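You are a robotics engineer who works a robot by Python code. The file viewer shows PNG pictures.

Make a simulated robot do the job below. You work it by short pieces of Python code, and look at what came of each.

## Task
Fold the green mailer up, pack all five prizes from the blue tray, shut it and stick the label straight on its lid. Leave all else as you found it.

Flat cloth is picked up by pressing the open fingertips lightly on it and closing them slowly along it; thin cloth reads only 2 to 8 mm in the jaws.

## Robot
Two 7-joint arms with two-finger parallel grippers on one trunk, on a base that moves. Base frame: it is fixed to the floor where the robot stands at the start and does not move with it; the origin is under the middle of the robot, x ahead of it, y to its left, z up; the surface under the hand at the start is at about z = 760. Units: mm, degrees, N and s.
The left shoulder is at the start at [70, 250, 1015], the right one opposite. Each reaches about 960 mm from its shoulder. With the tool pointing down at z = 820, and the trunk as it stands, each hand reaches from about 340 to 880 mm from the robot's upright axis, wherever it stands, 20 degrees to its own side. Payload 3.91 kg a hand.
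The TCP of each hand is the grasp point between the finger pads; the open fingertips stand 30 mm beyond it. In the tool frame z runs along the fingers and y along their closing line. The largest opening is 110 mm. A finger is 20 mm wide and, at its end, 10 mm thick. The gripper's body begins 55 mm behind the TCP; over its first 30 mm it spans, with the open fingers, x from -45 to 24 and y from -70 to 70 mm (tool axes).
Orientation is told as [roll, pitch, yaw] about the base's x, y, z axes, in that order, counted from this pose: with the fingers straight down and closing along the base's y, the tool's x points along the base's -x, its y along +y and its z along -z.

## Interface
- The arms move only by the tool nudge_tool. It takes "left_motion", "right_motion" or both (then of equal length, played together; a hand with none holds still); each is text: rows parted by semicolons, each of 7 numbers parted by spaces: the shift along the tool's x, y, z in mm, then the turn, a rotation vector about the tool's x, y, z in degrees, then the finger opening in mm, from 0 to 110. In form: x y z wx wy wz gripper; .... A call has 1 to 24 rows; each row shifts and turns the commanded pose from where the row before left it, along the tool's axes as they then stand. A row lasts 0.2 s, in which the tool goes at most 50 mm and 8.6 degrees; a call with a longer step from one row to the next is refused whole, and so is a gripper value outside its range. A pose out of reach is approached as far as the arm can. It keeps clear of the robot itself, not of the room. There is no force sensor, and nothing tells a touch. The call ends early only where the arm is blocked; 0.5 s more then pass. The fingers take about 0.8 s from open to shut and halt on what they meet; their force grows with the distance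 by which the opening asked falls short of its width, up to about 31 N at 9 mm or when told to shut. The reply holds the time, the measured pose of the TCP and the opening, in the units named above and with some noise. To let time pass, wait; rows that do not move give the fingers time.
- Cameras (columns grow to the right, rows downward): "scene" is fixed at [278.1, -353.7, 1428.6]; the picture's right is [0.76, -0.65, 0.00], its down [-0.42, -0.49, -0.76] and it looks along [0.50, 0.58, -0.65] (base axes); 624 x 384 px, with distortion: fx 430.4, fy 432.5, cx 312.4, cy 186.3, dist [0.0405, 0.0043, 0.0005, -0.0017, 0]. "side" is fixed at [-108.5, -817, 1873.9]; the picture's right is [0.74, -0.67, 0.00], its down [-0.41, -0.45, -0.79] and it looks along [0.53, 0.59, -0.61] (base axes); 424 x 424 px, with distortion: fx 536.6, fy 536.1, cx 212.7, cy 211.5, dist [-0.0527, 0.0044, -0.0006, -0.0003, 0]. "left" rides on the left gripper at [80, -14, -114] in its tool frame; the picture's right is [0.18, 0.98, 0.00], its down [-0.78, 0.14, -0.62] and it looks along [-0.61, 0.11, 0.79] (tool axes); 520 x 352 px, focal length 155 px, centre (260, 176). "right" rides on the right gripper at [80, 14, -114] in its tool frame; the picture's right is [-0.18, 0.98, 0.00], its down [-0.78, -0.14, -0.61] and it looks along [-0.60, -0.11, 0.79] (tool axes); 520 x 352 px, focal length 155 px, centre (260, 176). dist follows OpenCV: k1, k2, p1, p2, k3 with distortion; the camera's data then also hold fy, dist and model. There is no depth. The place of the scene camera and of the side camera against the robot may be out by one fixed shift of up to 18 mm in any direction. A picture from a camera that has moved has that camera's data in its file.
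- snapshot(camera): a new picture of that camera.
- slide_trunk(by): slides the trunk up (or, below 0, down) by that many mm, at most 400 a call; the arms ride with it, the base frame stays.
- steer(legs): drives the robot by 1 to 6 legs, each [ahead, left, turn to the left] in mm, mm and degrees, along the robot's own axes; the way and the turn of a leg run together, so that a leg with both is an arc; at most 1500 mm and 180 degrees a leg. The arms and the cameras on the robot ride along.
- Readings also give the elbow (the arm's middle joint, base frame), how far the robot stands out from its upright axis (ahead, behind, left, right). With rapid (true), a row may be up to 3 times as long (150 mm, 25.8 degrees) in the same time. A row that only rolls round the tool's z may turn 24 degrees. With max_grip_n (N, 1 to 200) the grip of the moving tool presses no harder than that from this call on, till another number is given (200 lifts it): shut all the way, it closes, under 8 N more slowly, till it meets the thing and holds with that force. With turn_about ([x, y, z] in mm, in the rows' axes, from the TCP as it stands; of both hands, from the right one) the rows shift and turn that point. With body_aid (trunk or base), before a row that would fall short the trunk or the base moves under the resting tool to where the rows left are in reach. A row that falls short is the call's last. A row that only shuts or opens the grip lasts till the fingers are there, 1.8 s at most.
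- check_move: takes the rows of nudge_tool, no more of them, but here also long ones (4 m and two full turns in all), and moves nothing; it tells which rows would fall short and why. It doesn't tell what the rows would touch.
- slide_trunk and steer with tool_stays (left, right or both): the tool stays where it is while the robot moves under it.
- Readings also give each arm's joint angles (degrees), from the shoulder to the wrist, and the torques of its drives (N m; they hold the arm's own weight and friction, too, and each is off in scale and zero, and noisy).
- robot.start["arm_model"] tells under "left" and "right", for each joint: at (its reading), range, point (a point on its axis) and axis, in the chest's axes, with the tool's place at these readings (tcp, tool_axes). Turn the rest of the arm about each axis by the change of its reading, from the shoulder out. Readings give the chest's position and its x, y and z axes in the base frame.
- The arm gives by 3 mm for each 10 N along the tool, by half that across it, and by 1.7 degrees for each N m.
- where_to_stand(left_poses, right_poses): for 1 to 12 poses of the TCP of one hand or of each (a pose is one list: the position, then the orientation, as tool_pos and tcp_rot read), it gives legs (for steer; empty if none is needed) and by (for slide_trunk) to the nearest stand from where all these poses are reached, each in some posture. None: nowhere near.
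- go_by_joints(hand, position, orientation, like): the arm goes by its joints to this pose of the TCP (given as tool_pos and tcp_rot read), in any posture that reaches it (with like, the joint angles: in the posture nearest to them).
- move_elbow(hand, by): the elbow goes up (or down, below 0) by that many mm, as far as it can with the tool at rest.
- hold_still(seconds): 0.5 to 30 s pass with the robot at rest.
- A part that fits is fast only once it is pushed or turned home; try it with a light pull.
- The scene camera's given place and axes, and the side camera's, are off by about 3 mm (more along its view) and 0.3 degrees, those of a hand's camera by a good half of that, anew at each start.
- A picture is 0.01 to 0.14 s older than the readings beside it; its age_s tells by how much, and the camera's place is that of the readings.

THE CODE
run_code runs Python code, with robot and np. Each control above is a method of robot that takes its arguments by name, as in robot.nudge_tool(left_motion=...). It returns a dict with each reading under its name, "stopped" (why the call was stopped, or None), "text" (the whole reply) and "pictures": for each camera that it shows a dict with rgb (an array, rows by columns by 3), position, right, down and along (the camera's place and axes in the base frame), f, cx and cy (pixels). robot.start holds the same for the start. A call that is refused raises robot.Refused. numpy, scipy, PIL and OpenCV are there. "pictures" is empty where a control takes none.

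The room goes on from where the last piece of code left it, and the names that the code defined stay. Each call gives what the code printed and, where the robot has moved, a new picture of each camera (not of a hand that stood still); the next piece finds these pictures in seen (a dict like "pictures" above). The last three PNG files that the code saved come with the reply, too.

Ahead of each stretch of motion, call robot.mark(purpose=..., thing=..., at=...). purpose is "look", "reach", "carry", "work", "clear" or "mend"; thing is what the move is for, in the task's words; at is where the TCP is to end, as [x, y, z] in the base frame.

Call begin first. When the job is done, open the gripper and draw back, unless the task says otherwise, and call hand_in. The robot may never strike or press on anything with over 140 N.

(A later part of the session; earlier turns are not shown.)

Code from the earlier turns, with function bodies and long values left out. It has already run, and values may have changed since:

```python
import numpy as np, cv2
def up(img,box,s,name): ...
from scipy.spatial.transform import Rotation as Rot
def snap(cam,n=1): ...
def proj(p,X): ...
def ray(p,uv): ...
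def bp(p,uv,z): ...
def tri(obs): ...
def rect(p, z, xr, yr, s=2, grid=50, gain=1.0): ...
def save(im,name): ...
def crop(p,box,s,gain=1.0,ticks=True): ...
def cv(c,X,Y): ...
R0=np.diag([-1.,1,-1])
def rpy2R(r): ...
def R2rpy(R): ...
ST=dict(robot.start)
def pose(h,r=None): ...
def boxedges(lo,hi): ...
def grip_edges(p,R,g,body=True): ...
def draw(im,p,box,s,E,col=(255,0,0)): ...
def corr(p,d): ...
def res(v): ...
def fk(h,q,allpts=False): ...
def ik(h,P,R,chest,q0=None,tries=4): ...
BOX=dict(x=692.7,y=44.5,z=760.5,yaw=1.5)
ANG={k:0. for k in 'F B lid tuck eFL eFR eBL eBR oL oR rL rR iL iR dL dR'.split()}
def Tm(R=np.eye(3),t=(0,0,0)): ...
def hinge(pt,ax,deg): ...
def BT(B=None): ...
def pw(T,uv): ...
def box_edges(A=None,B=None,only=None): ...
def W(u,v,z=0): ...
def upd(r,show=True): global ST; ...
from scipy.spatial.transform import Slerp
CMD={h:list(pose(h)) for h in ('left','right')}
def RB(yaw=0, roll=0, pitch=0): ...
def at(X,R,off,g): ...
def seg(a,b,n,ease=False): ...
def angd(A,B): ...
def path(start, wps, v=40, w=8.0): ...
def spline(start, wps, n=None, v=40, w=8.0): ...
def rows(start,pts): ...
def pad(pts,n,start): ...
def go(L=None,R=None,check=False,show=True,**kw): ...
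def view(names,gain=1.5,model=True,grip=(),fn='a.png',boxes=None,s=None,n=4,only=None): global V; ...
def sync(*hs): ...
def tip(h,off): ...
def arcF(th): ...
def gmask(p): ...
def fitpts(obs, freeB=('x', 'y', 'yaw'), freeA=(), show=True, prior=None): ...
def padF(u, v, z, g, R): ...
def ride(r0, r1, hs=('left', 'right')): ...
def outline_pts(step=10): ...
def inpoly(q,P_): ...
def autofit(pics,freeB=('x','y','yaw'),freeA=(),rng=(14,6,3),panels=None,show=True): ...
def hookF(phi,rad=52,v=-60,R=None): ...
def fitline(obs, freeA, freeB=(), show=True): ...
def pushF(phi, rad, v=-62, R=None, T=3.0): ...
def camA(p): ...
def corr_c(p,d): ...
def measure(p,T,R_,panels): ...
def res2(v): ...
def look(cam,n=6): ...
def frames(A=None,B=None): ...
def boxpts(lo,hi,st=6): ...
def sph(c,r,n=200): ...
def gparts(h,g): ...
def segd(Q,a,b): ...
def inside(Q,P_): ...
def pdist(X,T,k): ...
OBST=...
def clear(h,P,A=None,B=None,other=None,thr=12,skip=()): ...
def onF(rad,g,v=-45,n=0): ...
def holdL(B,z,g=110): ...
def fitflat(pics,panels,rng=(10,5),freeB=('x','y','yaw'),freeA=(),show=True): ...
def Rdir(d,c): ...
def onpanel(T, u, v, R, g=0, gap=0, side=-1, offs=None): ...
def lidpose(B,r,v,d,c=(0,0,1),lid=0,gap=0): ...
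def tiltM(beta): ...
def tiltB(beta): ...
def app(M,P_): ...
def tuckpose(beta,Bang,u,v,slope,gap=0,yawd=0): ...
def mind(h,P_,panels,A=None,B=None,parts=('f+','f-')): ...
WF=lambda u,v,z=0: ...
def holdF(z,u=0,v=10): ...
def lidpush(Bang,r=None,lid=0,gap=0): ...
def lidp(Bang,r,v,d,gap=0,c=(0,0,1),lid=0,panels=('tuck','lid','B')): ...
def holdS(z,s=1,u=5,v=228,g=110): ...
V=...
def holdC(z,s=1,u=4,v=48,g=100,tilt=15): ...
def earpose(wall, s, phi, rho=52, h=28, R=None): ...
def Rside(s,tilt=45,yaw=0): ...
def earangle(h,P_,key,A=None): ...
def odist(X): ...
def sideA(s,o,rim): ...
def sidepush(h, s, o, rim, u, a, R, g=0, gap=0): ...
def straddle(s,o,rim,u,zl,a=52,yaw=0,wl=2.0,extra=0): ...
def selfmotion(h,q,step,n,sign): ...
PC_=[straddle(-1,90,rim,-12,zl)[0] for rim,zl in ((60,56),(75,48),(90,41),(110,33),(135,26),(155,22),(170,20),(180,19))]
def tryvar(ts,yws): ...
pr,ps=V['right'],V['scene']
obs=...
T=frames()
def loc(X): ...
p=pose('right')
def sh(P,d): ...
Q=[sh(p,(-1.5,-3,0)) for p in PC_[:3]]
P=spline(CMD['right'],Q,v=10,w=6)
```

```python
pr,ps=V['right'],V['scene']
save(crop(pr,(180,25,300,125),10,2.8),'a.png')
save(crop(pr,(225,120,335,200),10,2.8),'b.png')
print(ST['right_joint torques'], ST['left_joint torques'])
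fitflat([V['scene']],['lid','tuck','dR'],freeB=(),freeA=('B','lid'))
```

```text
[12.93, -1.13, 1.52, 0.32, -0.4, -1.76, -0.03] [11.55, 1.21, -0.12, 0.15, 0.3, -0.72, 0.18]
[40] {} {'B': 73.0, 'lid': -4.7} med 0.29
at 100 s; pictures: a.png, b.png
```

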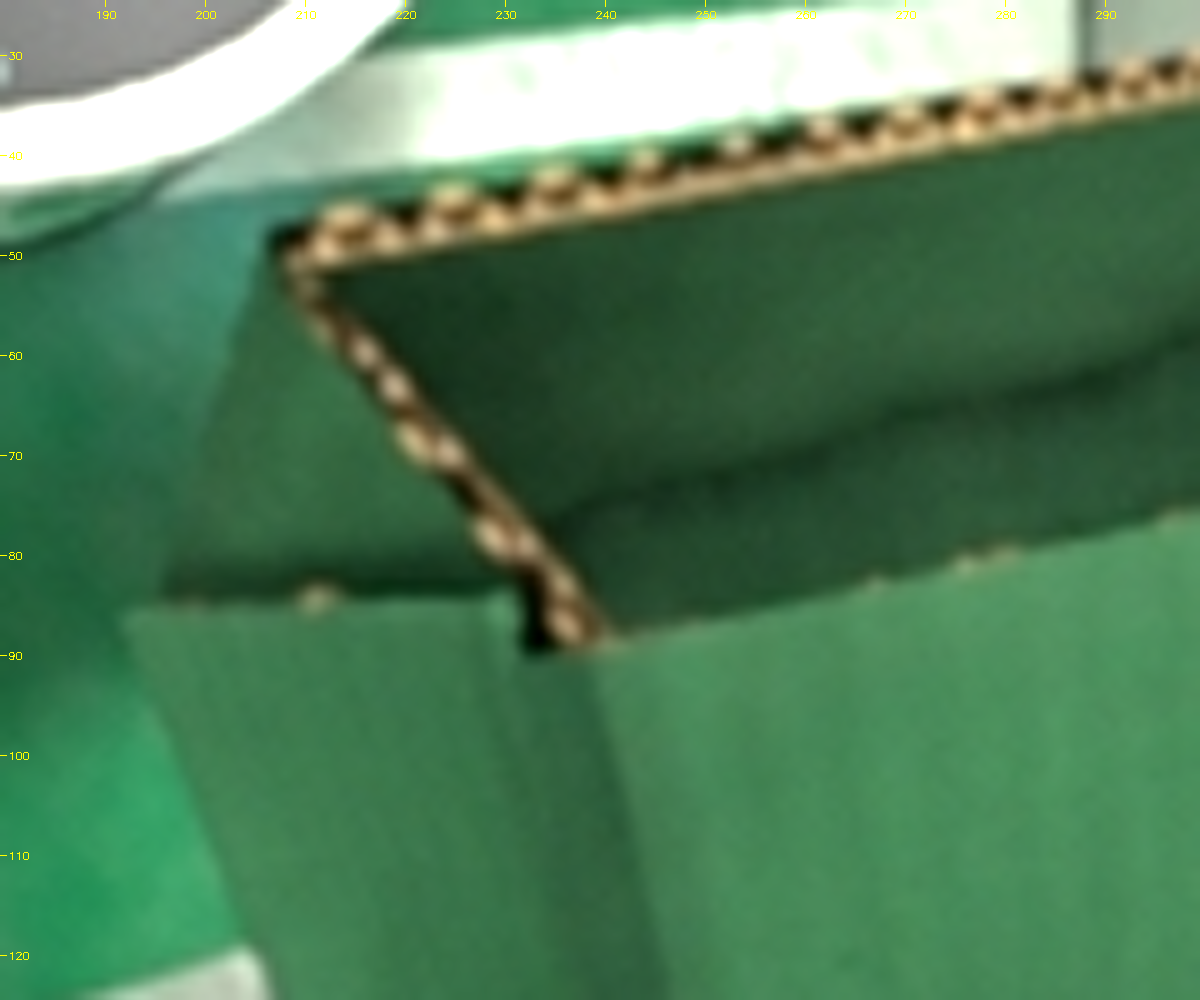

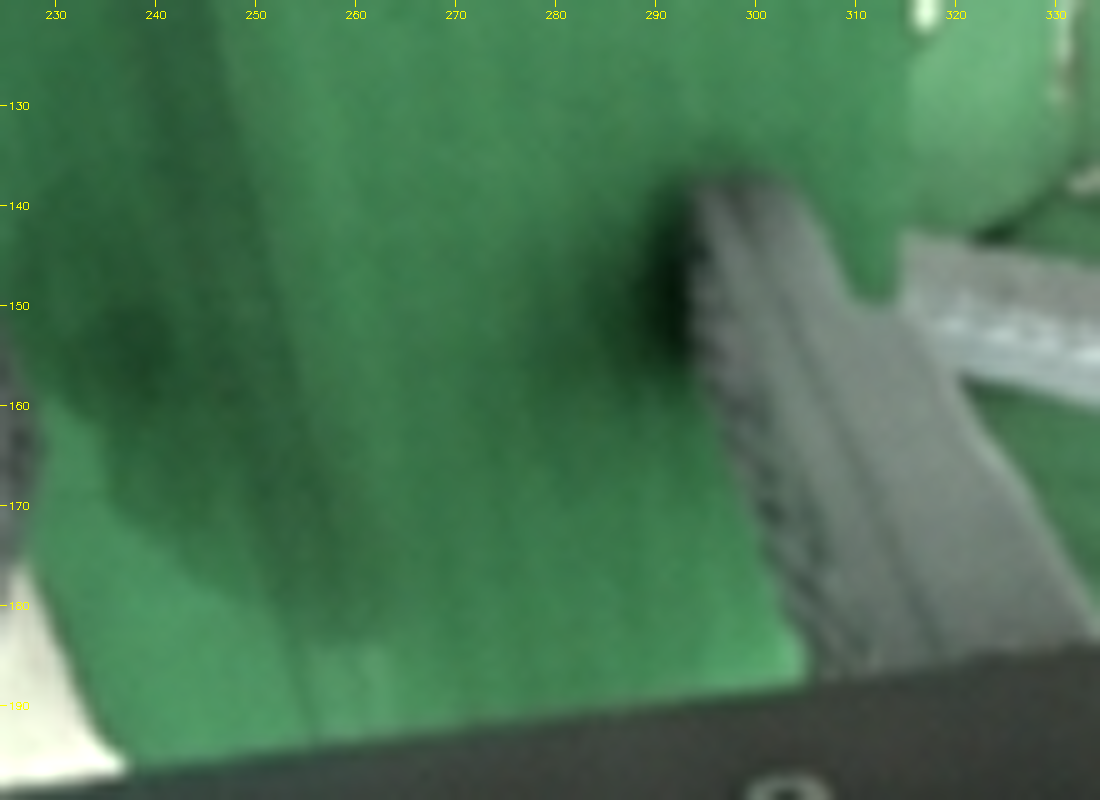

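```python
obs=[(pr,'eFR',(-149,-121,-1.5),(-146,-170,-1.5),(237,87)),(pr,'eFR',(-149,-121,-1.5),(-146,-170,-1.5),(222.5,69)),(ps,'eFR',(-149,-121,-1.5),(-146,-170,-1.5),(265,358)),
(pr,'F',(-151,-121,-1.5),(-151,121,-1.5),(230,45.3)),(pr,'F',(-151,-121,-1.5),(-151,121,-1.5),(280,35.3)),(ps,'F',(-151,-121,-1.5),(-151,121,-1.5),(240,353.5))]
fitline(obs,('F','eFR'))
obs=[(pr,'oR',(-79.5,-195.5,-3),(228,83.7)),(pr,'iR',(-76,-202.5,-3),(238.5,89)),(ps,'iR',(-73,-274,-3),(239.3,318.8)),(ps,'iR',(73,-274,-3),(308,266.5)),(pr,'floor',(-80,-124,-1.5),(191.5,86)),(pr,'iR',(-73,-274,-3),(318,71.5))]
fitpts(obs,freeB=(),freeA=('oR','rR','iR'))
T=frames()
for k,q in (('eFR',(-146,-170)),('eFR',(-149,-121)),('eFR',(-134,-195)),('eFR',(-82,-195)),('eBR',(146,-170)),('eBR',(82,-195)),('oR',(0,-195.5)),('iR',(0,-202.5)),('iR',(0,-274))):
    X=pw(T[k],q); print(k,q,loc(X))
p=pose('right'); print('now',loc(p[0]+p[1]@np.array([0,-p[2]/2,30])), loc(p[0]+p[1]@np.array([0,p[2]/2,30])))
```

```text
{} {'F': 72.1, 'eFR': 117.7} [ 0.4 -0.1 -0.7 -0.1 -0.4  0.8]
{} {'oR': np.float64(96.8), 'rR': np.float64(29.2), 'iR': np.float64(45.9)} res [ 0.   2.7  1.5  1.2  0.2  0.2  0.   0.5  1.4 -0.3  0.3  0.9]
eFR (-146, -170) [-59.6 -96.9  74.4]
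eFR (-149, -121) [-101.8 -119.7   64. ]
eFR (-134, -195) [-34.9 -85.3  69.8]
eFR (-82, -195) [-18.9 -85.3  20.3]
eBR (146, -170) [  52.4 -119.5   75.9]
eBR (82, -195) [   9.8 -119.5   22. ]
oR (0, -195.5) [   0.  -112.9   70.3]
iR (0, -202.5) [  -0.  -110.1   74.7]
iR (0, -274) [ -0.  -39.3  84.7]
now [ -13.4 -125.3   46.8] [-13.3 -66.2  85.9]
at 100 s; pictures: none, as the robot has not moved
```

```python
def two(s,Pu,Pl,u,yaw=0):
    # pose from the inner edges of the two fingertips, given as (v,z) in the box frame
    A_=W(u,Pu[0],Pu[1]); B_=W(u,Pl[0],Pl[1]); dv=A_-B_; g=np.linalg.norm(dv); t=np.degrees(np.arcsin(dv[2]/g))
    return at((A_+B_)/2,Rside(s,t,yaw),(0,0,30),g)
def inpt(s,o,r1,r2,a):
    n='L' if s>0 else 'R'; A=dict(ANG,**{'o'+n:o,'r'+n:r1,'i'+n:r2}); return loc(pw(frames(A)['i'+n],(0,s*(202.5+a),-3)))[1:]
for o,r1,r2 in ((96.8,29,46),(93,29,48),(89,29,50),(88,29,42),(88,28,38),(89,35,55),(89,40,70),(89,45,90),(89,50,110)):
    print(o,r1,r2,inpt(-1,o,r1,r2,44.5))
c=CMD['right']; print(loc(c[0]+c[1]@np.array([0,-c[2]/2,30])), loc(c[0]+c[1]@np.array([0,c[2]/2,30])))
```

```text
96.8 29 46 [-66.5  84. ]
93 29 48 [-71.9  86. ]
89 29 50 [-77.8  87.9]
88 29 42 [-81.3  94.5]
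88 28 38 [-83.1  98.1]
89 35 55 [-75.9  79.1]
89 40 70 [-77.3  63.4]
89 45 90 [-86.4  46.2]
89 50 110 [-101.6   34.6]
[ -13.7 -127.9   41. ] [-13.7 -69.   77.4]
at 100 s; pictures: none, as the robot has not moved
```

```python
Q=[two(-1,(-75,79.5),(-131,43),-13.7),two(-1,(-81,84),(-133,47),-13.7),two(-1,(-84,94),(-133,53),-13.7)]
P=spline(CMD['right'],Q,v=6,w=6)
robot.mark(purpose='work',thing='green mailer: right outer wall back to upright against the ears',at=Q[-1][0].round().tolist())
r=go(R=P)
ANG.update(oR=88,rR=29,iR=42,eFR=90,eBR=90)
view(['scene'],fn='a.png',grip=('right',),boxes={'scene':(200,230,400,384)},gain=2)
view(['right'],fn='b.png',boxes={'right':(150,0,400,220)},model=True,gain=2)
print(ST['right_joint torques'])
```

```text
t 101.5 stopped None
 l [514.7, 92.0, 793.2] [0.1, -15.1, -87.1] g99.5 q[71, 34, -103, 113, 66, -60, -3] err [ 0.1 -1.6  7.8] [-0.1 -0.1 -0.1]
 r [505.6, -80.1, 859.8] [40.2, -0.2, 3.1] g63.8 q[90, 50, -122, 119, 101, -26, 49] err [-0.6  0.8  0.5] [ 0.3 -0.2  0. ]
[16.76, 0.05, 7.43, 3.81, 0.17, 0.19, 0.12]
at 101 s; pictures: scene, right, side, a.png, b.png
```

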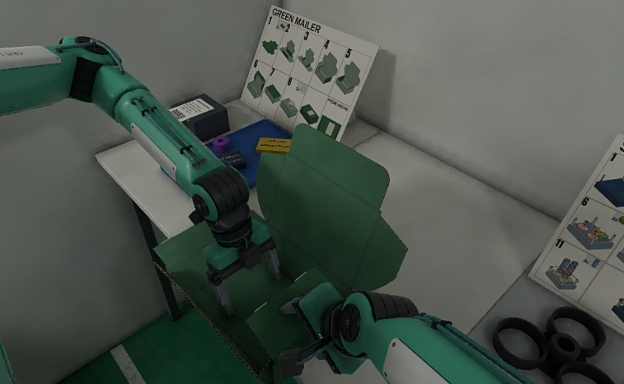

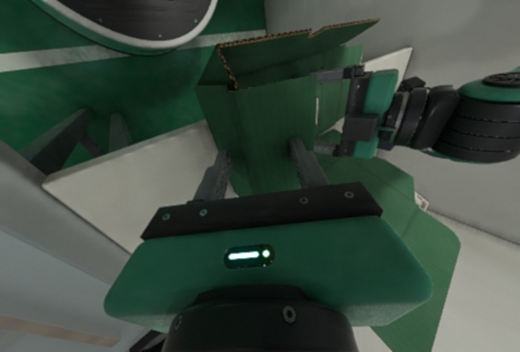

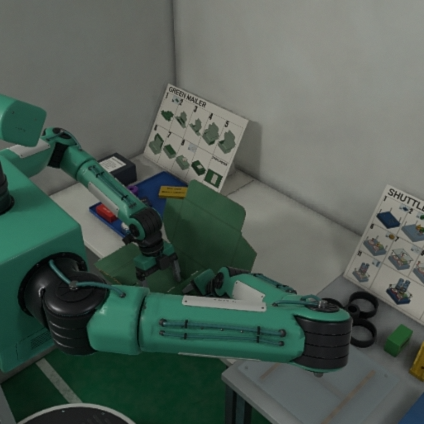

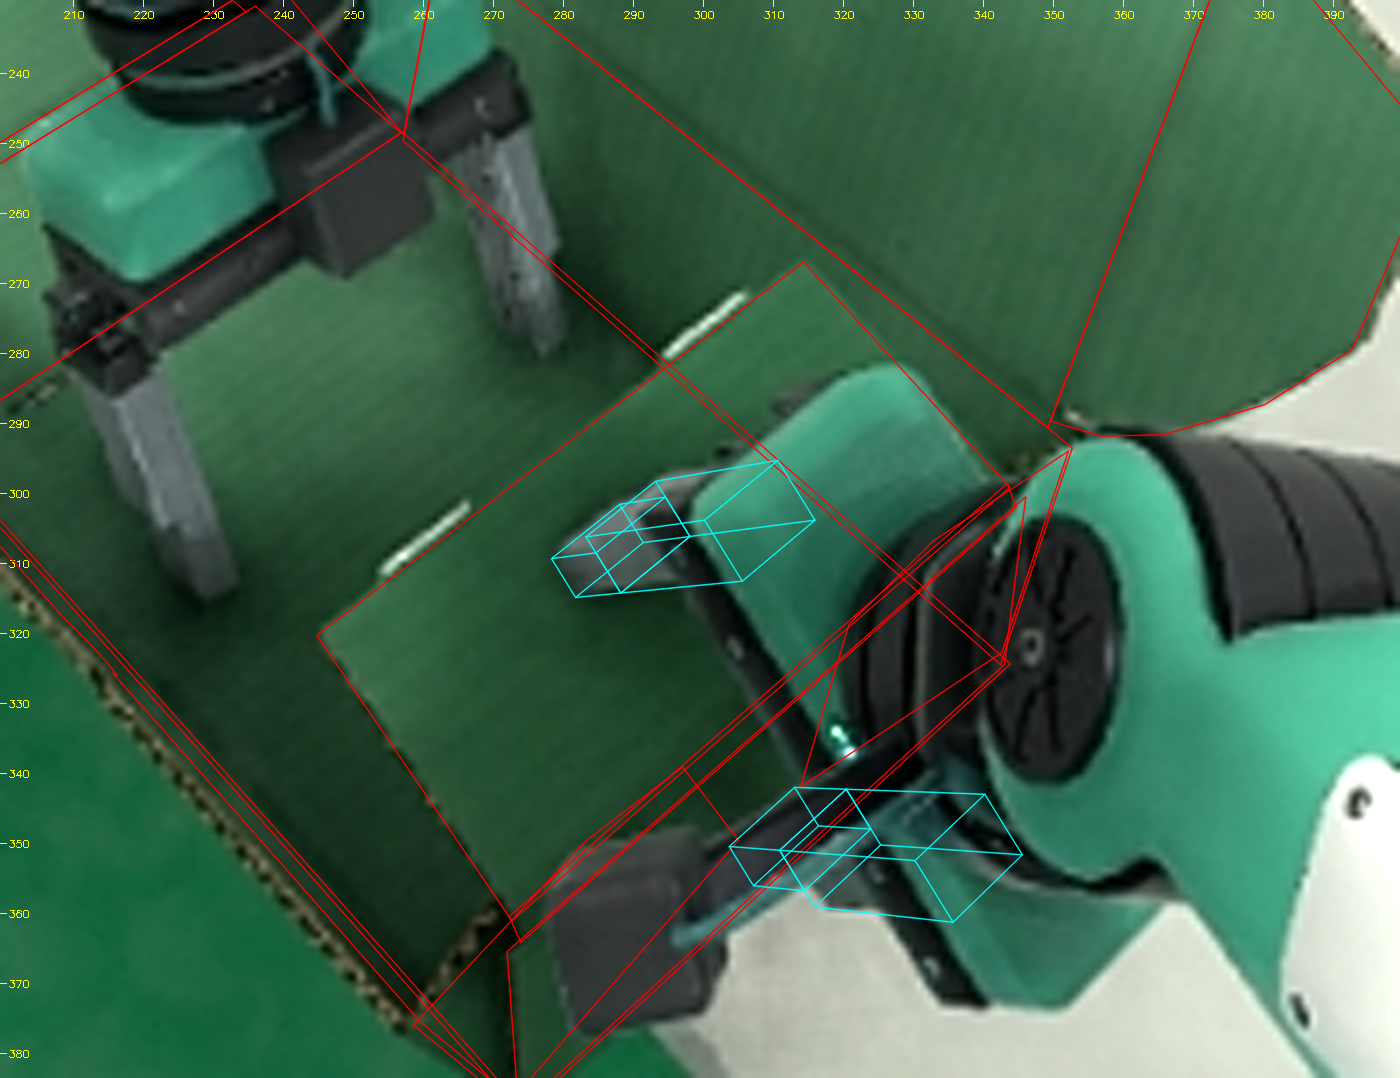

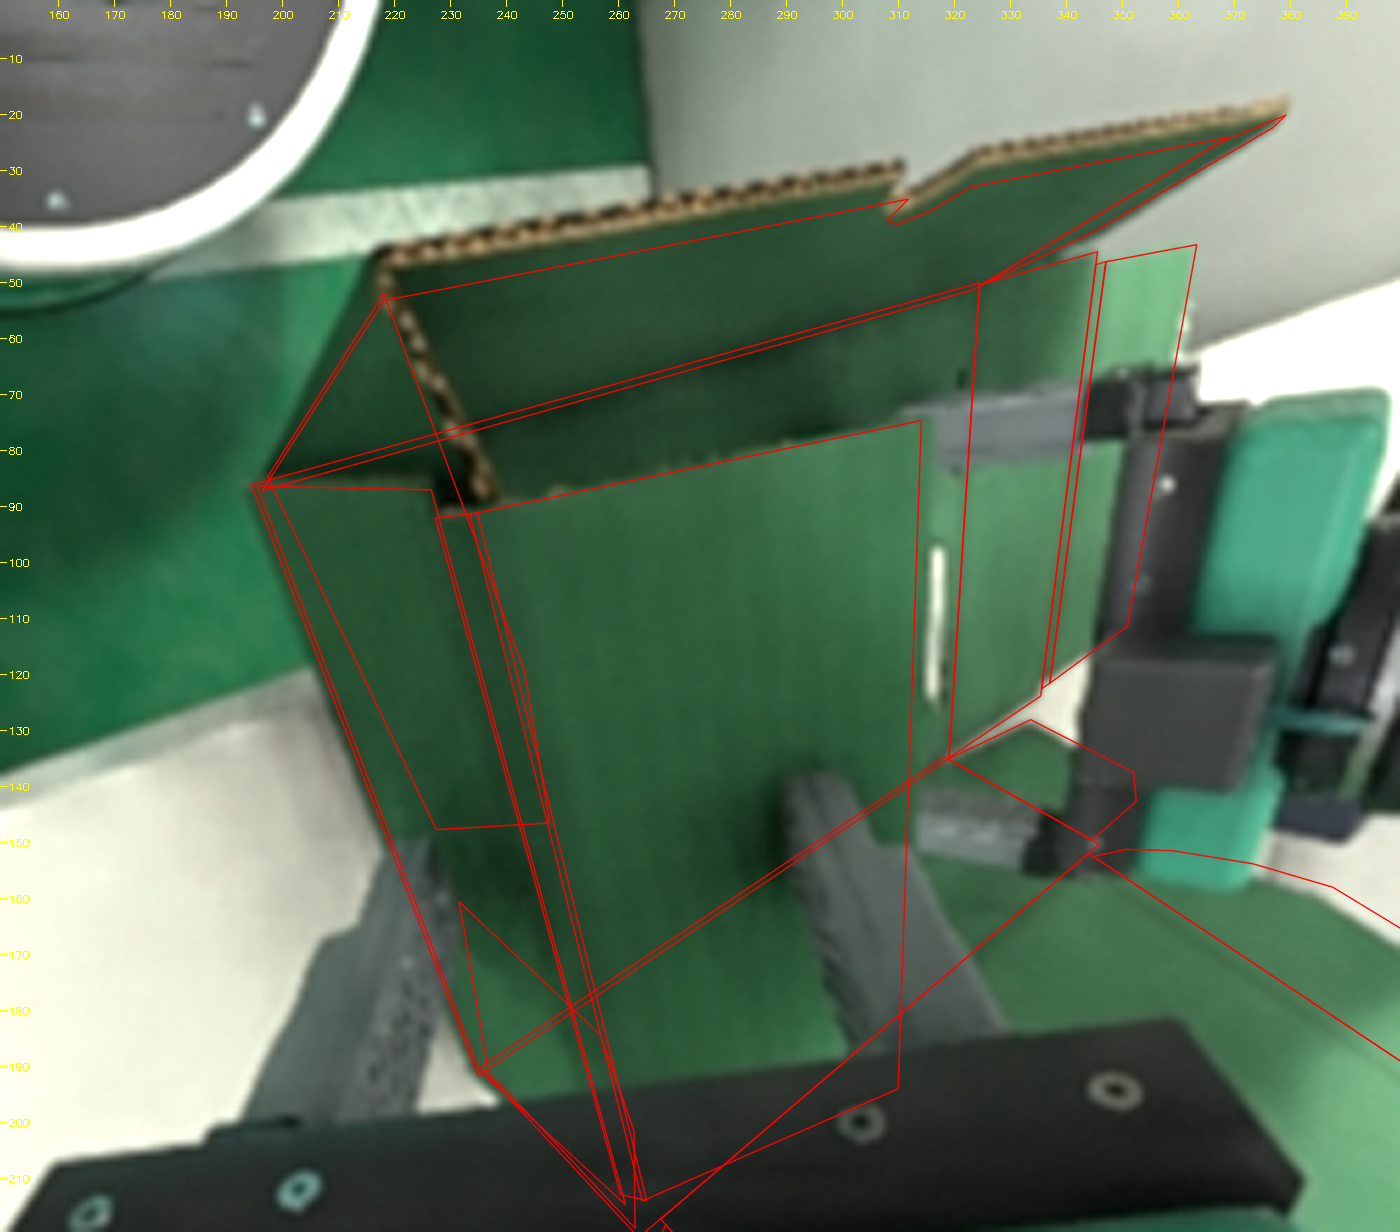

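```python
for o,r1,r2 in ((88,29,42),(88,30,52),(88,32,60),(88,34,62)): print(inpt(-1,o,r1,r2,43.5))
Q=[two(-1,(-81,86),(-132,47),-13.7),two(-1,(-80,77),(-131,41),-13.7)]
P=spline(CMD['right'],Q,v=5,w=6)
robot.mark(purpose='work',thing='green mailer: roll right inner wall over the ears',at=Q[-1][0].round().tolist())
r=go(R=P)
ANG.update(oR=88,rR=30,iR=55,eFR=98,eBR=95)
view(['scene'],fn='a.png',grip=('right',),boxes={'scene':(200,90,440,384)},gain=2)
view(['right'],fn='b.png',boxes={'right':(150,0,400,220)},model=True,gain=2)
print(ST['right_joint torques'])
fitflat([V['scene']],['lid','tuck','dR'],freeB=(),freeA=('B','lid'))
```

```text
[-82.3  94.2]
[-79.7  86.2]
[-78.5  78.5]
[-78.3  75.4]
t 102.9 stopped None
 l [514.7, 92.0, 793.2] [0.1, -15.4, -87.1] g99.5 q[71, 34, -104, 112, 66, -60, -3] err [ 0.1 -1.6  7.8] [-0.4 -0.1 -0.1]
 r [504.5, -71.5, 853.0] [37.0, -0.1, 3.2] g64.9 q[90, 47, -123, 119, 94, -28, 56] err [-1.5  4.5  6.7] [ 1.8 -0.   0.1]
[11.68, 3.83, -1.8, -3.54, -1.24, -2.97, 0.09]
[43] {} {'B': 72.7, 'lid': -4.7} med 0.34
at 103 s; pictures: scene, right, side, a.png, b.png
```

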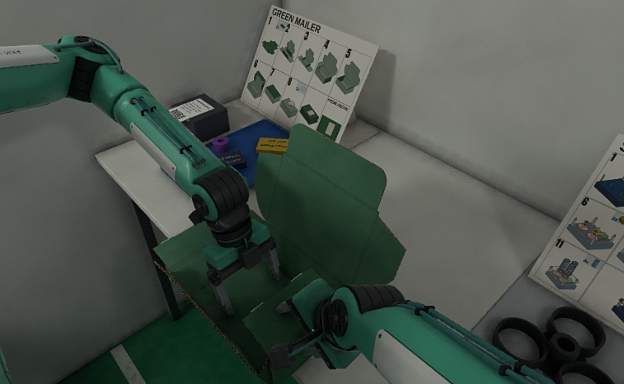

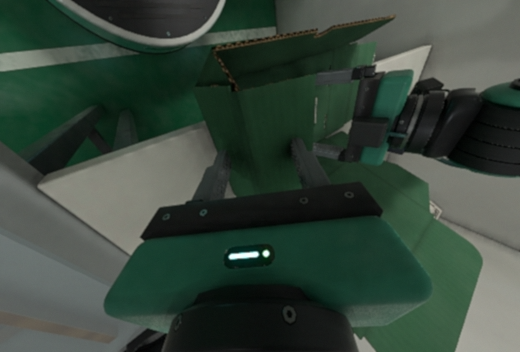

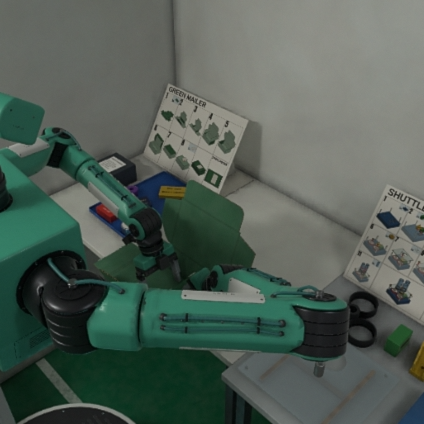

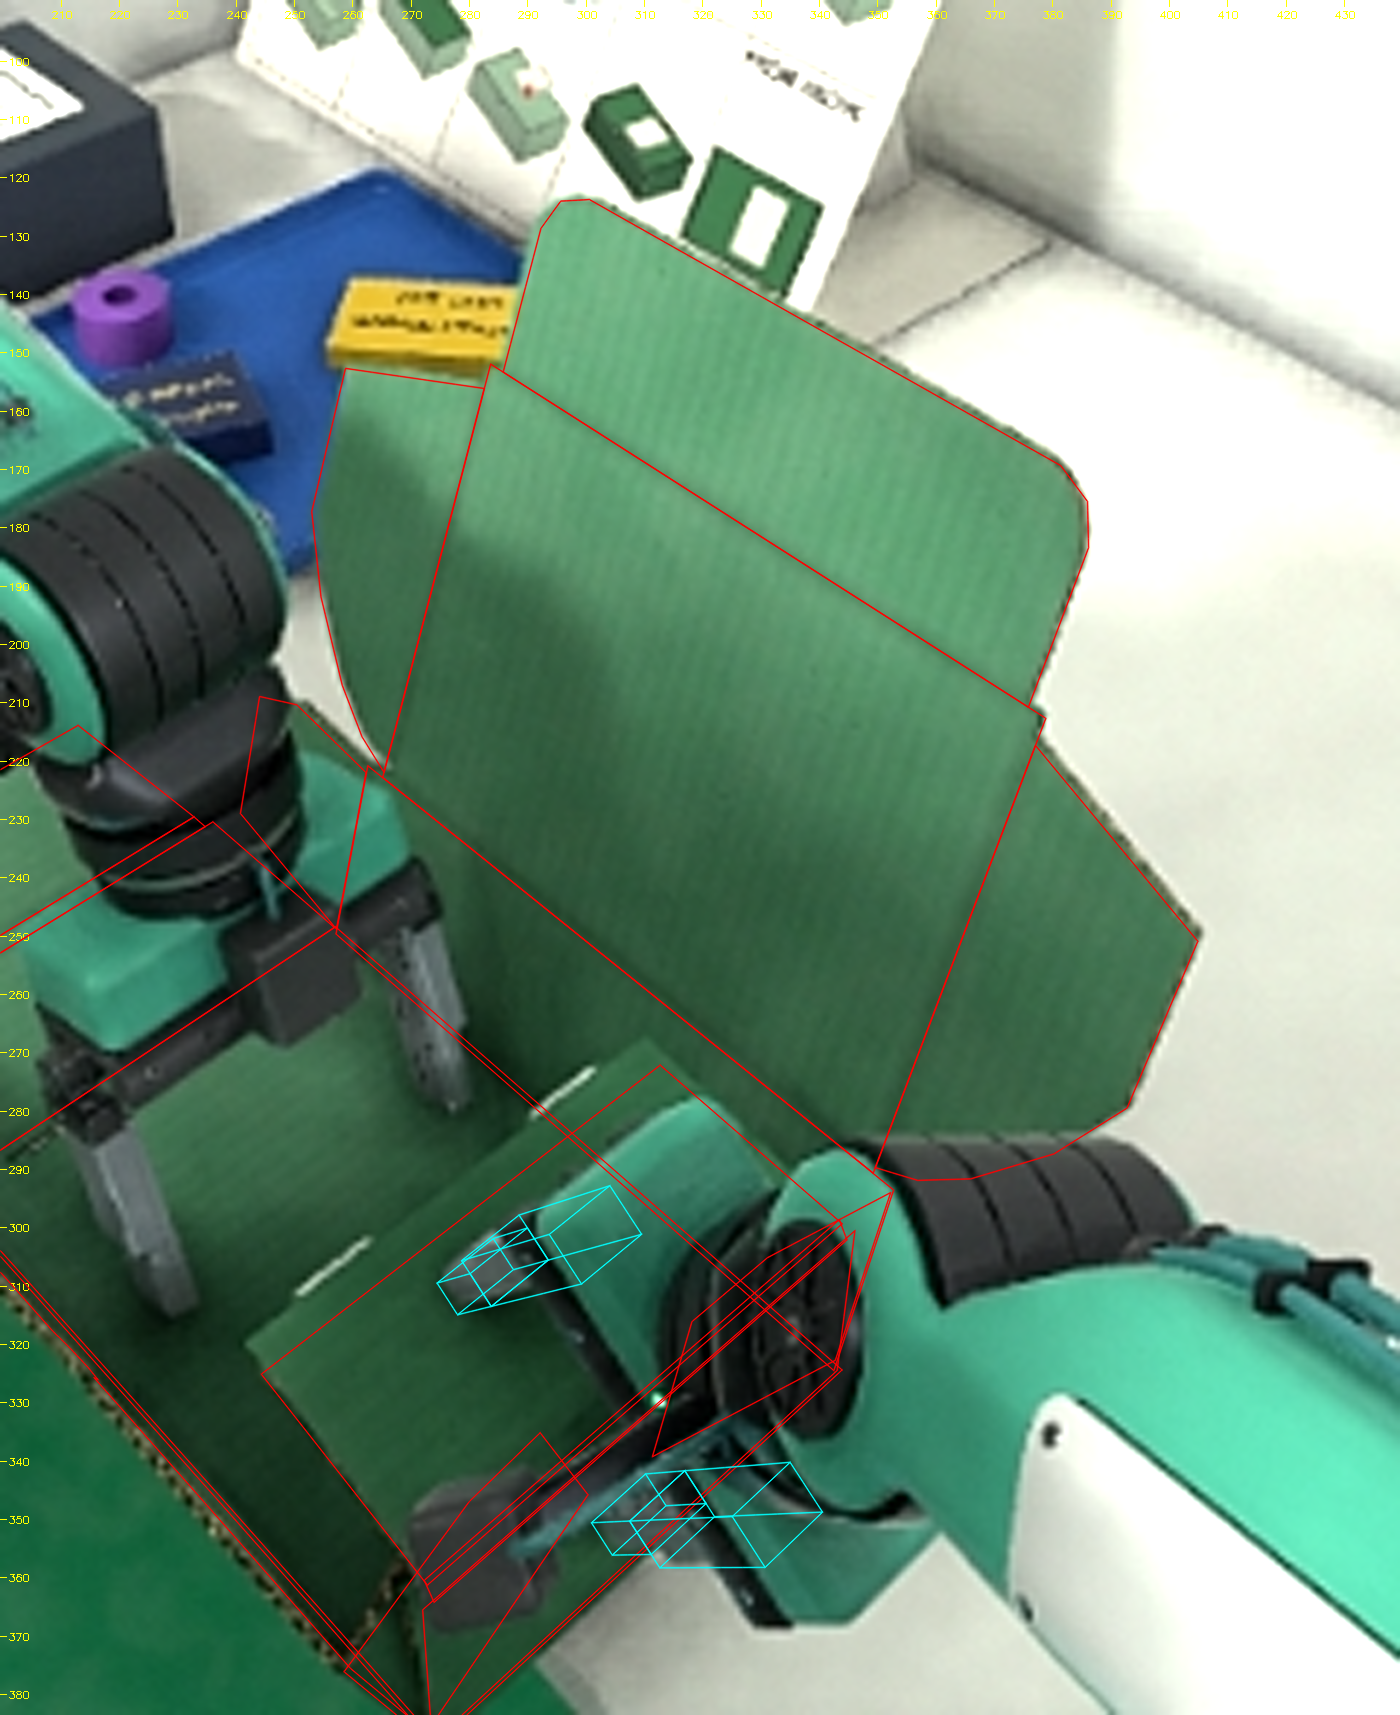

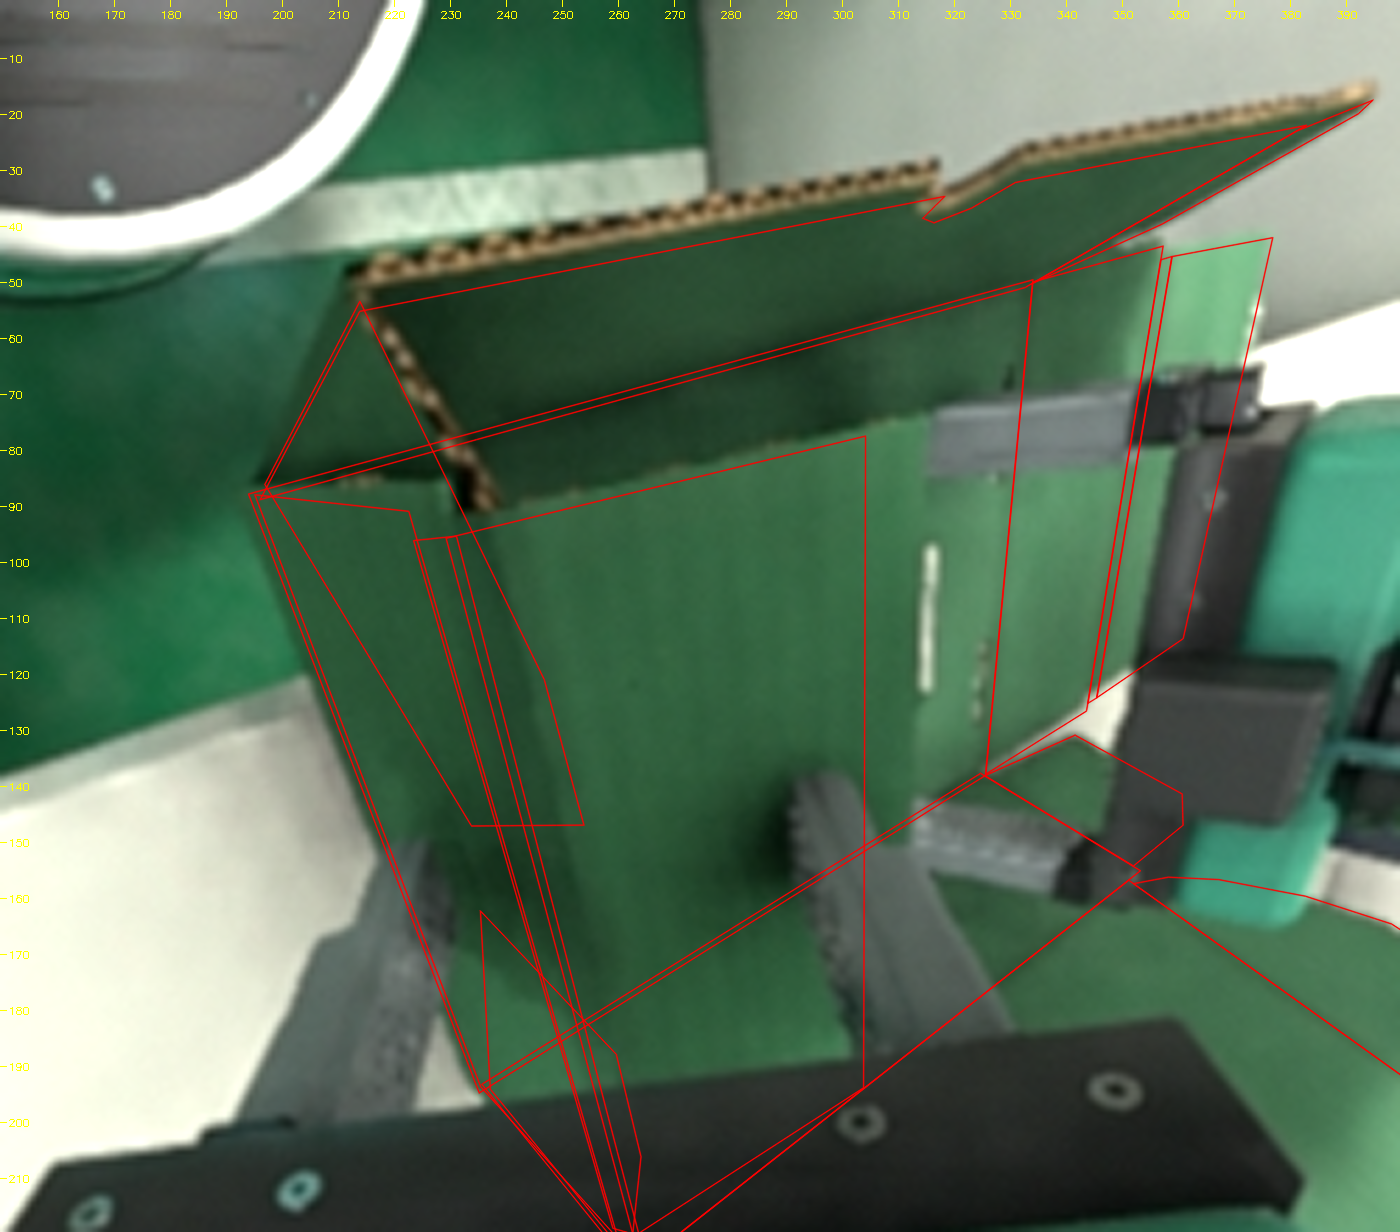

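```python
print(OBST)
ANG.update(F=70,B=73.5,lid=-4.7,oR=52,rR=15,iR=25,eFR=80,eBR=78)
Rh=lambda z,u=2,v=-22,g=100,tilt=8: at(W(u,v,z),Rside(-1,tilt,0),(0,0,30),g)
for tilt in (0,8):
    print(tilt,clear('right',Rh(0,tilt=tilt),thr=30))
EL=lambda wall,phi,y: earpose(wall,1,phi,R=Rside(1,45,y))
phis=[-40,-15,15,45,75,105,134]
for wall,(y0,y1) in (('B',(-10,12)),('F',(10,-12))):
    for i,ph in enumerate(phis):
        P=EL(wall,ph,y0+(y1-y0)*i/6); A=dict(ANG,eBL=74) if wall=='F' else dict(ANG)
        print(wall,ph,loc(P[0]+P[1]@np.array([0,0,30])),clear('left',P,A,other=Rh(0,tilt=0),thr=14,skip=('e'+wall+'L',)))
```

```text
{'tray': ((560, 340, 760), (915, 585, 782)), 'prizes': ((580, 355, 760), (900, 570, 805)), 'stand': ((625, 590, 760), (800, 740, 860)), 'card': ((915, 300, 760), (1100, 735, 1080)), 'card2': ((940, -700, 760), (1100, -222, 1080)), 'wall': ((0, 735, 0), (1200, 800, 2000)), 'back': ((1100, -900, 0), (1200, 800, 2000)), 'rings': ((740, -420, 760), (945, -240, 800)), 'peg': ((620, -420, 760), (680, -360, 815))}
0 f+-floor 0, f+-table 3, f--floor 0, f--table 3
8 f+-floor 7, f+-table 10, f--floor -1, f--table -6
B -40 [120.  160.8  15.9] f+-table 12, body-dL 11
B -15 [100.9 171.2  21.5] 
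B 15 [ 75.  171.2  29.2] 
B 45 [ 52.7 157.8  35.8] 
B 75 [ 39.8 134.5  39.6] 
B 105 [ 39.8 107.5  39.6] 
B 134 [52.1 84.9 36. ] 
F -40 [-121.   160.8   13.4] 
F -15 [-102.2  171.2   20.2] 
F 15 [-76.9 171.2  29.4] 
F 45 [-55.  157.8  37.4] 
F 75 [-42.4 134.5  42. ] 
F 105 [-42.4 107.5  42. ] 
F 134 [-54.4  84.9  37.6]
at 103 s; pictures: none, as the robot has not moved
```

```python
from scipy.interpolate import PchipInterpolator
def timed(start,keys):
    ts=[0]+[k[0] for k in keys]; L=[start]+[k[1] for k in keys]
    f=PchipInterpolator(ts,np.array([np.r_[l[0],l[2]] for l in L])); sl=Slerp(ts,Rot.from_matrix([l[1] for l in L]))
    out=[[f(t)[:3],sl(t).as_matrix(),float(np.clip(f(t)[3],0,110))] for t in range(1,ts[-1]+1)]
    Q=[start]+out; md=max(np.linalg.norm(b[0]-a[0]) for a,b in zip(Q,Q[1:])); ma=max(angd(a[1],b[1]) for a,b in zip(Q,Q[1:]))
    if md>49.5 or ma>8.55: print('TOO FAST',round(md,1),round(ma,1))
    return out
def tp(u,v,z,R,g): return at(W(u,v,z),R,(0,0,30),g)
Rh=lambda z,u=2,v=-22,g=100: tp(u,v,z,Rside(-1,0,0),g)
PR=timed(CMD['right'],[(2,two(-1,(-92,105),(-142,66),-13)),(4,two(-1,(-116,140),(-170,106),-12)),(6,tp(-10,-138,162,Rside(-1,20,0),80)),(9,tp(-4,-70,150,Rside(-1,6,0),100)),(13,Rh(45)),(15,Rh(8)),(17,Rh(-9)),(19,Rh(-9))])
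def RL(yaw,tilt): return Rot.from_euler('z',BOX['yaw'],degrees=True).as_matrix()@Rot.from_euler('x',-tilt,degrees=True).as_matrix()@Rot.from_euler('z',yaw,degrees=True).as_matrix()@R0
PL=timed(CMD['left'],[(4,CMD['left']),(7,tp(2,85,60,RL(-74,18),70)),(11,tp(25,190,85,RL(-48,30),20)),(15,tp(95,222,55,RL(-22,42),0)),(17,tp(120,200,28,Rside(1,45,-12),0)),(19,EL('B',-40,-10))])
for i in range(len(PL)):
    print(i+1,'L:',clear('left',PL[i],other=PR[i],thr=12),'| R:',clear('right',PR[i],thr=10) if i>3 else '')
go(L=PL,R=PR,check=True);
```

```text
1 L: f+-floor -1, f+-table -6, f--floor -1, f--table 10 | R: 
2 L: f+-floor -1, f+-table -6, f--floor -1, f--table 10 | R: 
3 L: f+-floor -1, f+-table -6, f--floor -1, f--table 10 | R: 
4 L: f+-floor -1, f+-table -6, f--floor -1, f--table 10 | R: 
5 L: f+-floor 4, f+-table 7, f--floor 7 | R: f--iR 5
6 L:  | R: 
7 L:  | R: 
8 L:  | R: 
9 L:  | R: 
10 L:  | R: 
11 L:  | R: 
12 L:  | R: 
13 L:  | R: 
14 L:  | R: 
15 L:  | R: f+-floor 8, f--floor 8
16 L: f--eBL 12 | R: f+-floor 0, f+-table -1, f--floor 0, f--table -1
17 L: f+-eBL 10, f--eBL 4, body-prizes 6 | R: f+-floor -1, f+-table -6, f--floor -1, f--table -6
18 L: f+-eBL 9, f--eBL 4, body-prizes 10 | R: f+-floor -1, f+-table -6, f--floor -1, f--table -6
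19 L: f+-eBL 7, f+-table 12, f--eBL 5, body-dL 11 | R: f+-floor -1, f+-table -6, f--floor -1, f--table -6
19 rows: every row is in reach
at 103 s; pictures: scene, side
```

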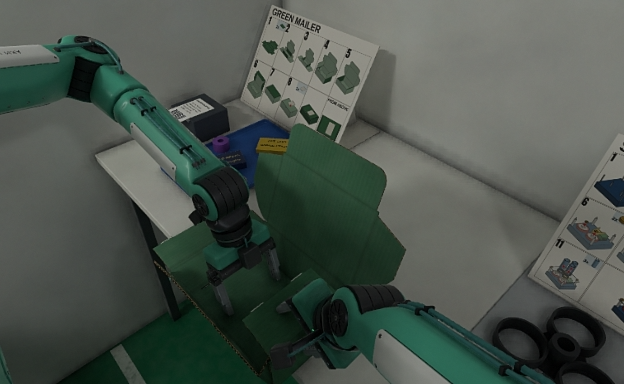

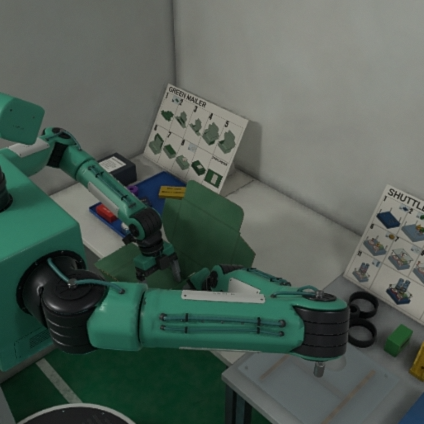

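```python
ELe=earpose('B',1,-50,h=34,R=Rside(1,45,-10))
PL=timed(CMD['left'],[(4,CMD['left']),(7,tp(2,85,60,RL(-74,18),70)),(11,tp(25,190,88,RL(-48,30),20)),(15,tp(100,222,66,RL(-22,42),0)),(17,tp(134,198,42,Rside(1,45,-12),0)),(19,ELe)])
for i in range(12,len(PL)): print(i+1,'L:',clear('left',PL[i],other=PR[i],thr=16))
print(loc(ELe[0]+ELe[1]@np.array([0,0,30])))
```

```text
13 L: 
14 L: 
15 L: 
16 L: 
17 L: f--eBL 14
18 L: f--eBL 16
19 L: f+-eBL 15, f+-table 16, f--eBL 13, body-dL 5
[127.9 154.4  19.8]
at 103 s; pictures: none, as the robot has not moved
```

```python
ELe=tp(128,168,21,Rside(1,45,-10),0)
PL=timed(CMD['left'],[(4,CMD['left']),(7,tp(2,85,60,RL(-74,18),70)),(11,tp(25,190,88,RL(-48,30),20)),(15,tp(100,222,66,RL(-22,42),0)),(17,tp(134,198,42,Rside(1,45,-12),0)),(19,ELe)])
for i in range(15,len(PL)): print(i+1,'L:',clear('left',PL[i],other=PR[i],thr=16))
robot.mark(purpose='mend',thing='green mailer: ease the right side wall back, right hand holds the floor, left hand goes to the left back ear',at=PL[-1][0].round().tolist())
r=go(L=PL,R=PR)
view(['scene','side'],fn='a.png',grip=('right','left'),boxes={'scene':(130,90,450,384),'side':(90,150,300,340)})
view(['right','left'],fn='b.png',model=True)
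```

```text
16 L: 
17 L: f--eBL 14
18 L: f--eBL 15
19 L: f+-eBL 14, f--eBL 12, body-dL 15
t 107.1 stopped None
 l [631.4, 243.1, 804.4] [-45.4, 0.0, -7.1] g0.0 q[63, 51, -90, 88, 122, -52, 8] err [-3.1  0.1 -0.6] [-0.4  0.  -0.2]
 r [517.1, 27.3, 792.9] [0.0, 0.0, 3.1] g99.5 q[92, 11, -126, 105, 81, -55, 93] err [0.9 1.8 9.1] [0. 0. 0.]
at 107 s; pictures: scene, right, left, side, a.png, b.png
```

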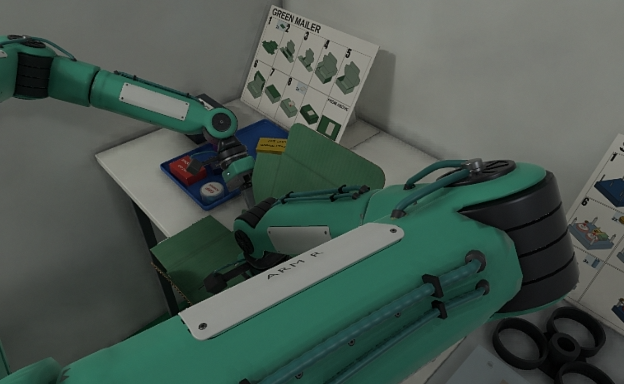

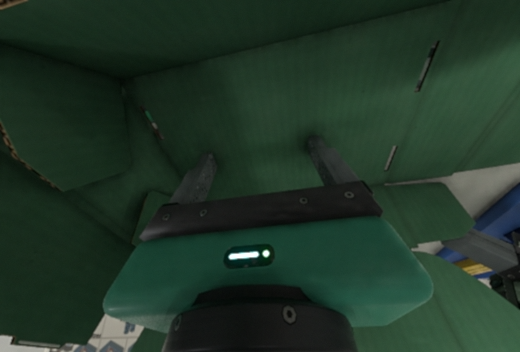

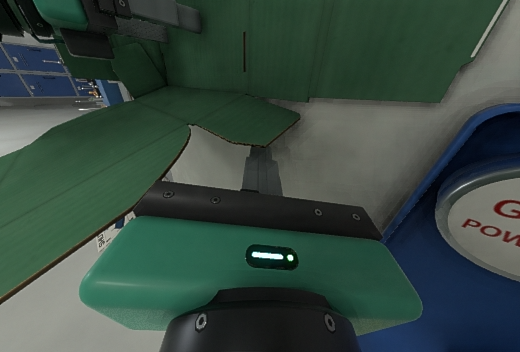

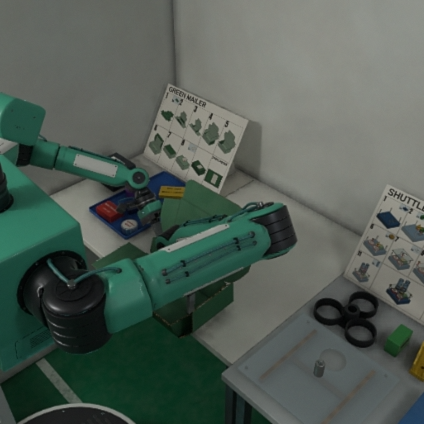

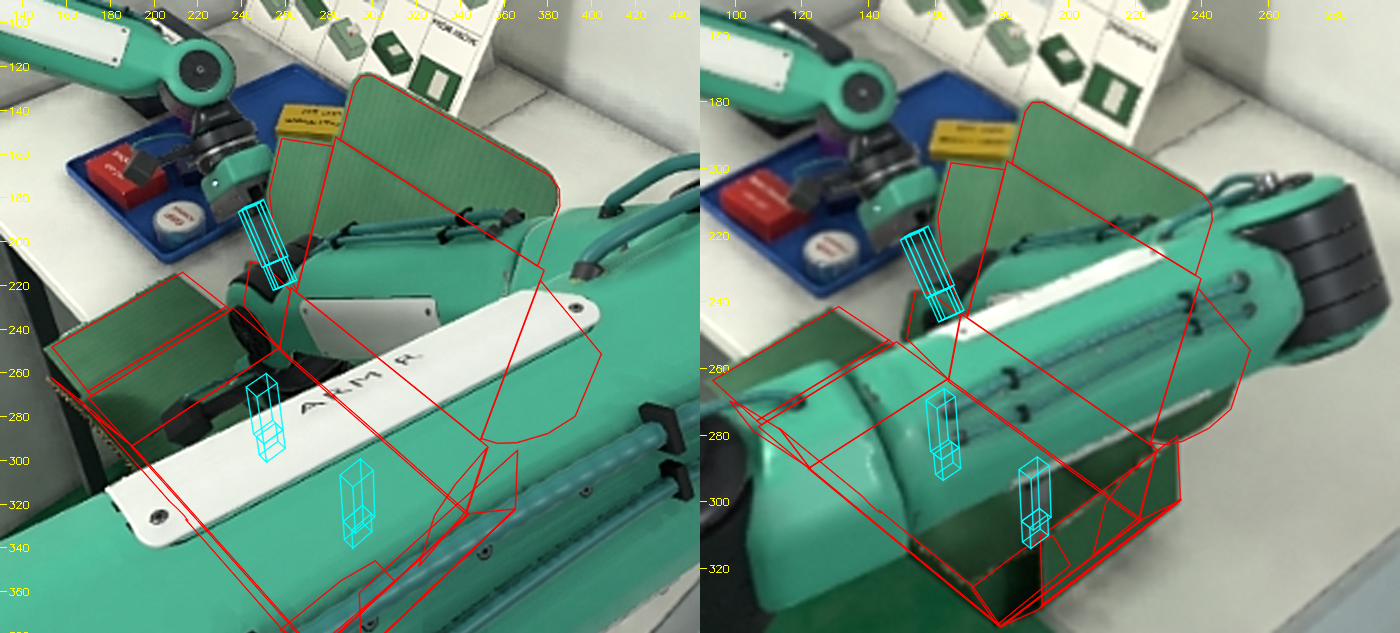

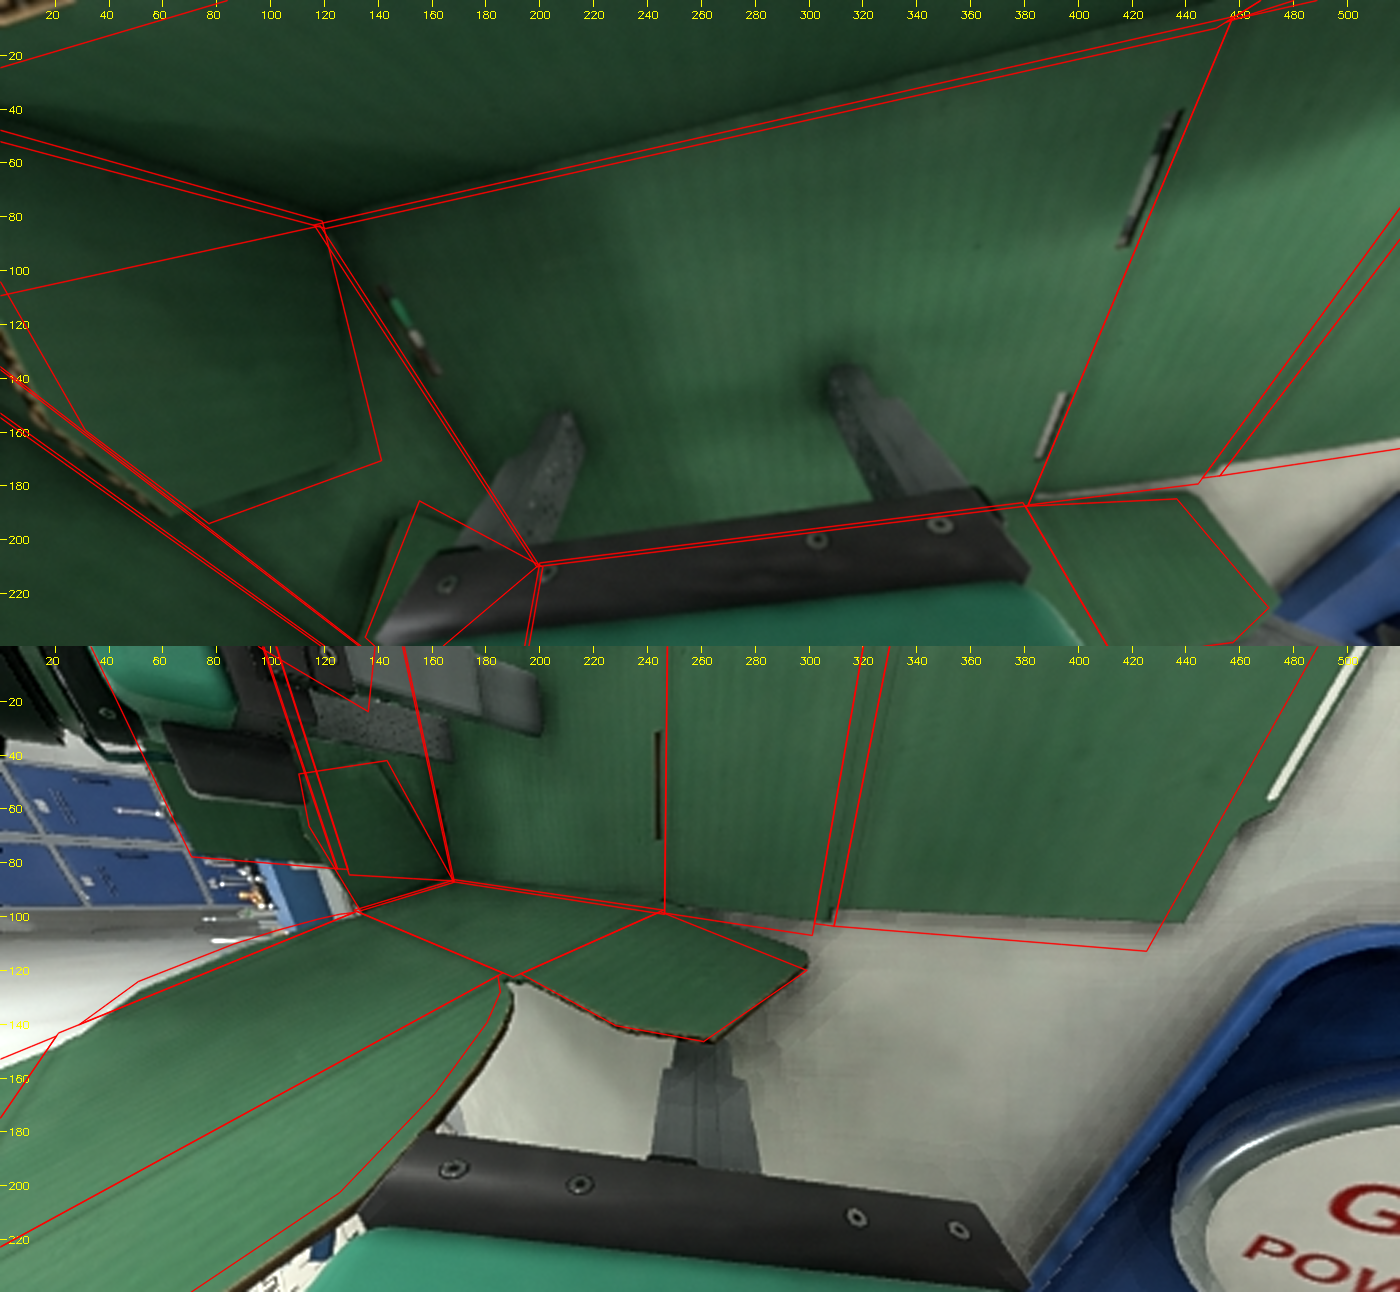

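```python
EL=lambda wall,phi,y,h=28: earpose(wall,1,phi,h=h,R=Rside(1,45,y))
kb=[(i+1,EL('B',ph,-10+22*i/8)) for i,ph in enumerate((-28,-8,13,35,57,79,100,120,134))]
kb+=[(10,EL('B',134,12)),(12,EL('B',95,12,h=42)),(14,tp(5,175,78,Rside(1,45,11),0)),(17,tp(-100,218,66,Rside(1,45,10),0)),(19,tp(-135,195,36,Rside(1,45,10),0)),(21,tp(-130,168,18,Rside(1,45,10),0))]
PL=timed(CMD['left'],kb)
for i in range(len(PL)):
    A=dict(ANG,eBL=[-5,5,25,47,69,91,112,132,145,145,125,105,80][i] if i<13 else 74,oL=2)
    print(i+1,clear('left',PL[i],A,other=pose('right'),thr=13,skip=('eBL',) if i<13 else ()))
go(L=PL,check=True);
```

```text
1 
2 
3 
4 
5 
6 
7 
8 
9 
10 
11 
12 
13 
14 
15 
16 
17 
18 
19 
20 
21 
21 rows: every row is in reach
at 107 s; pictures: scene, side
```

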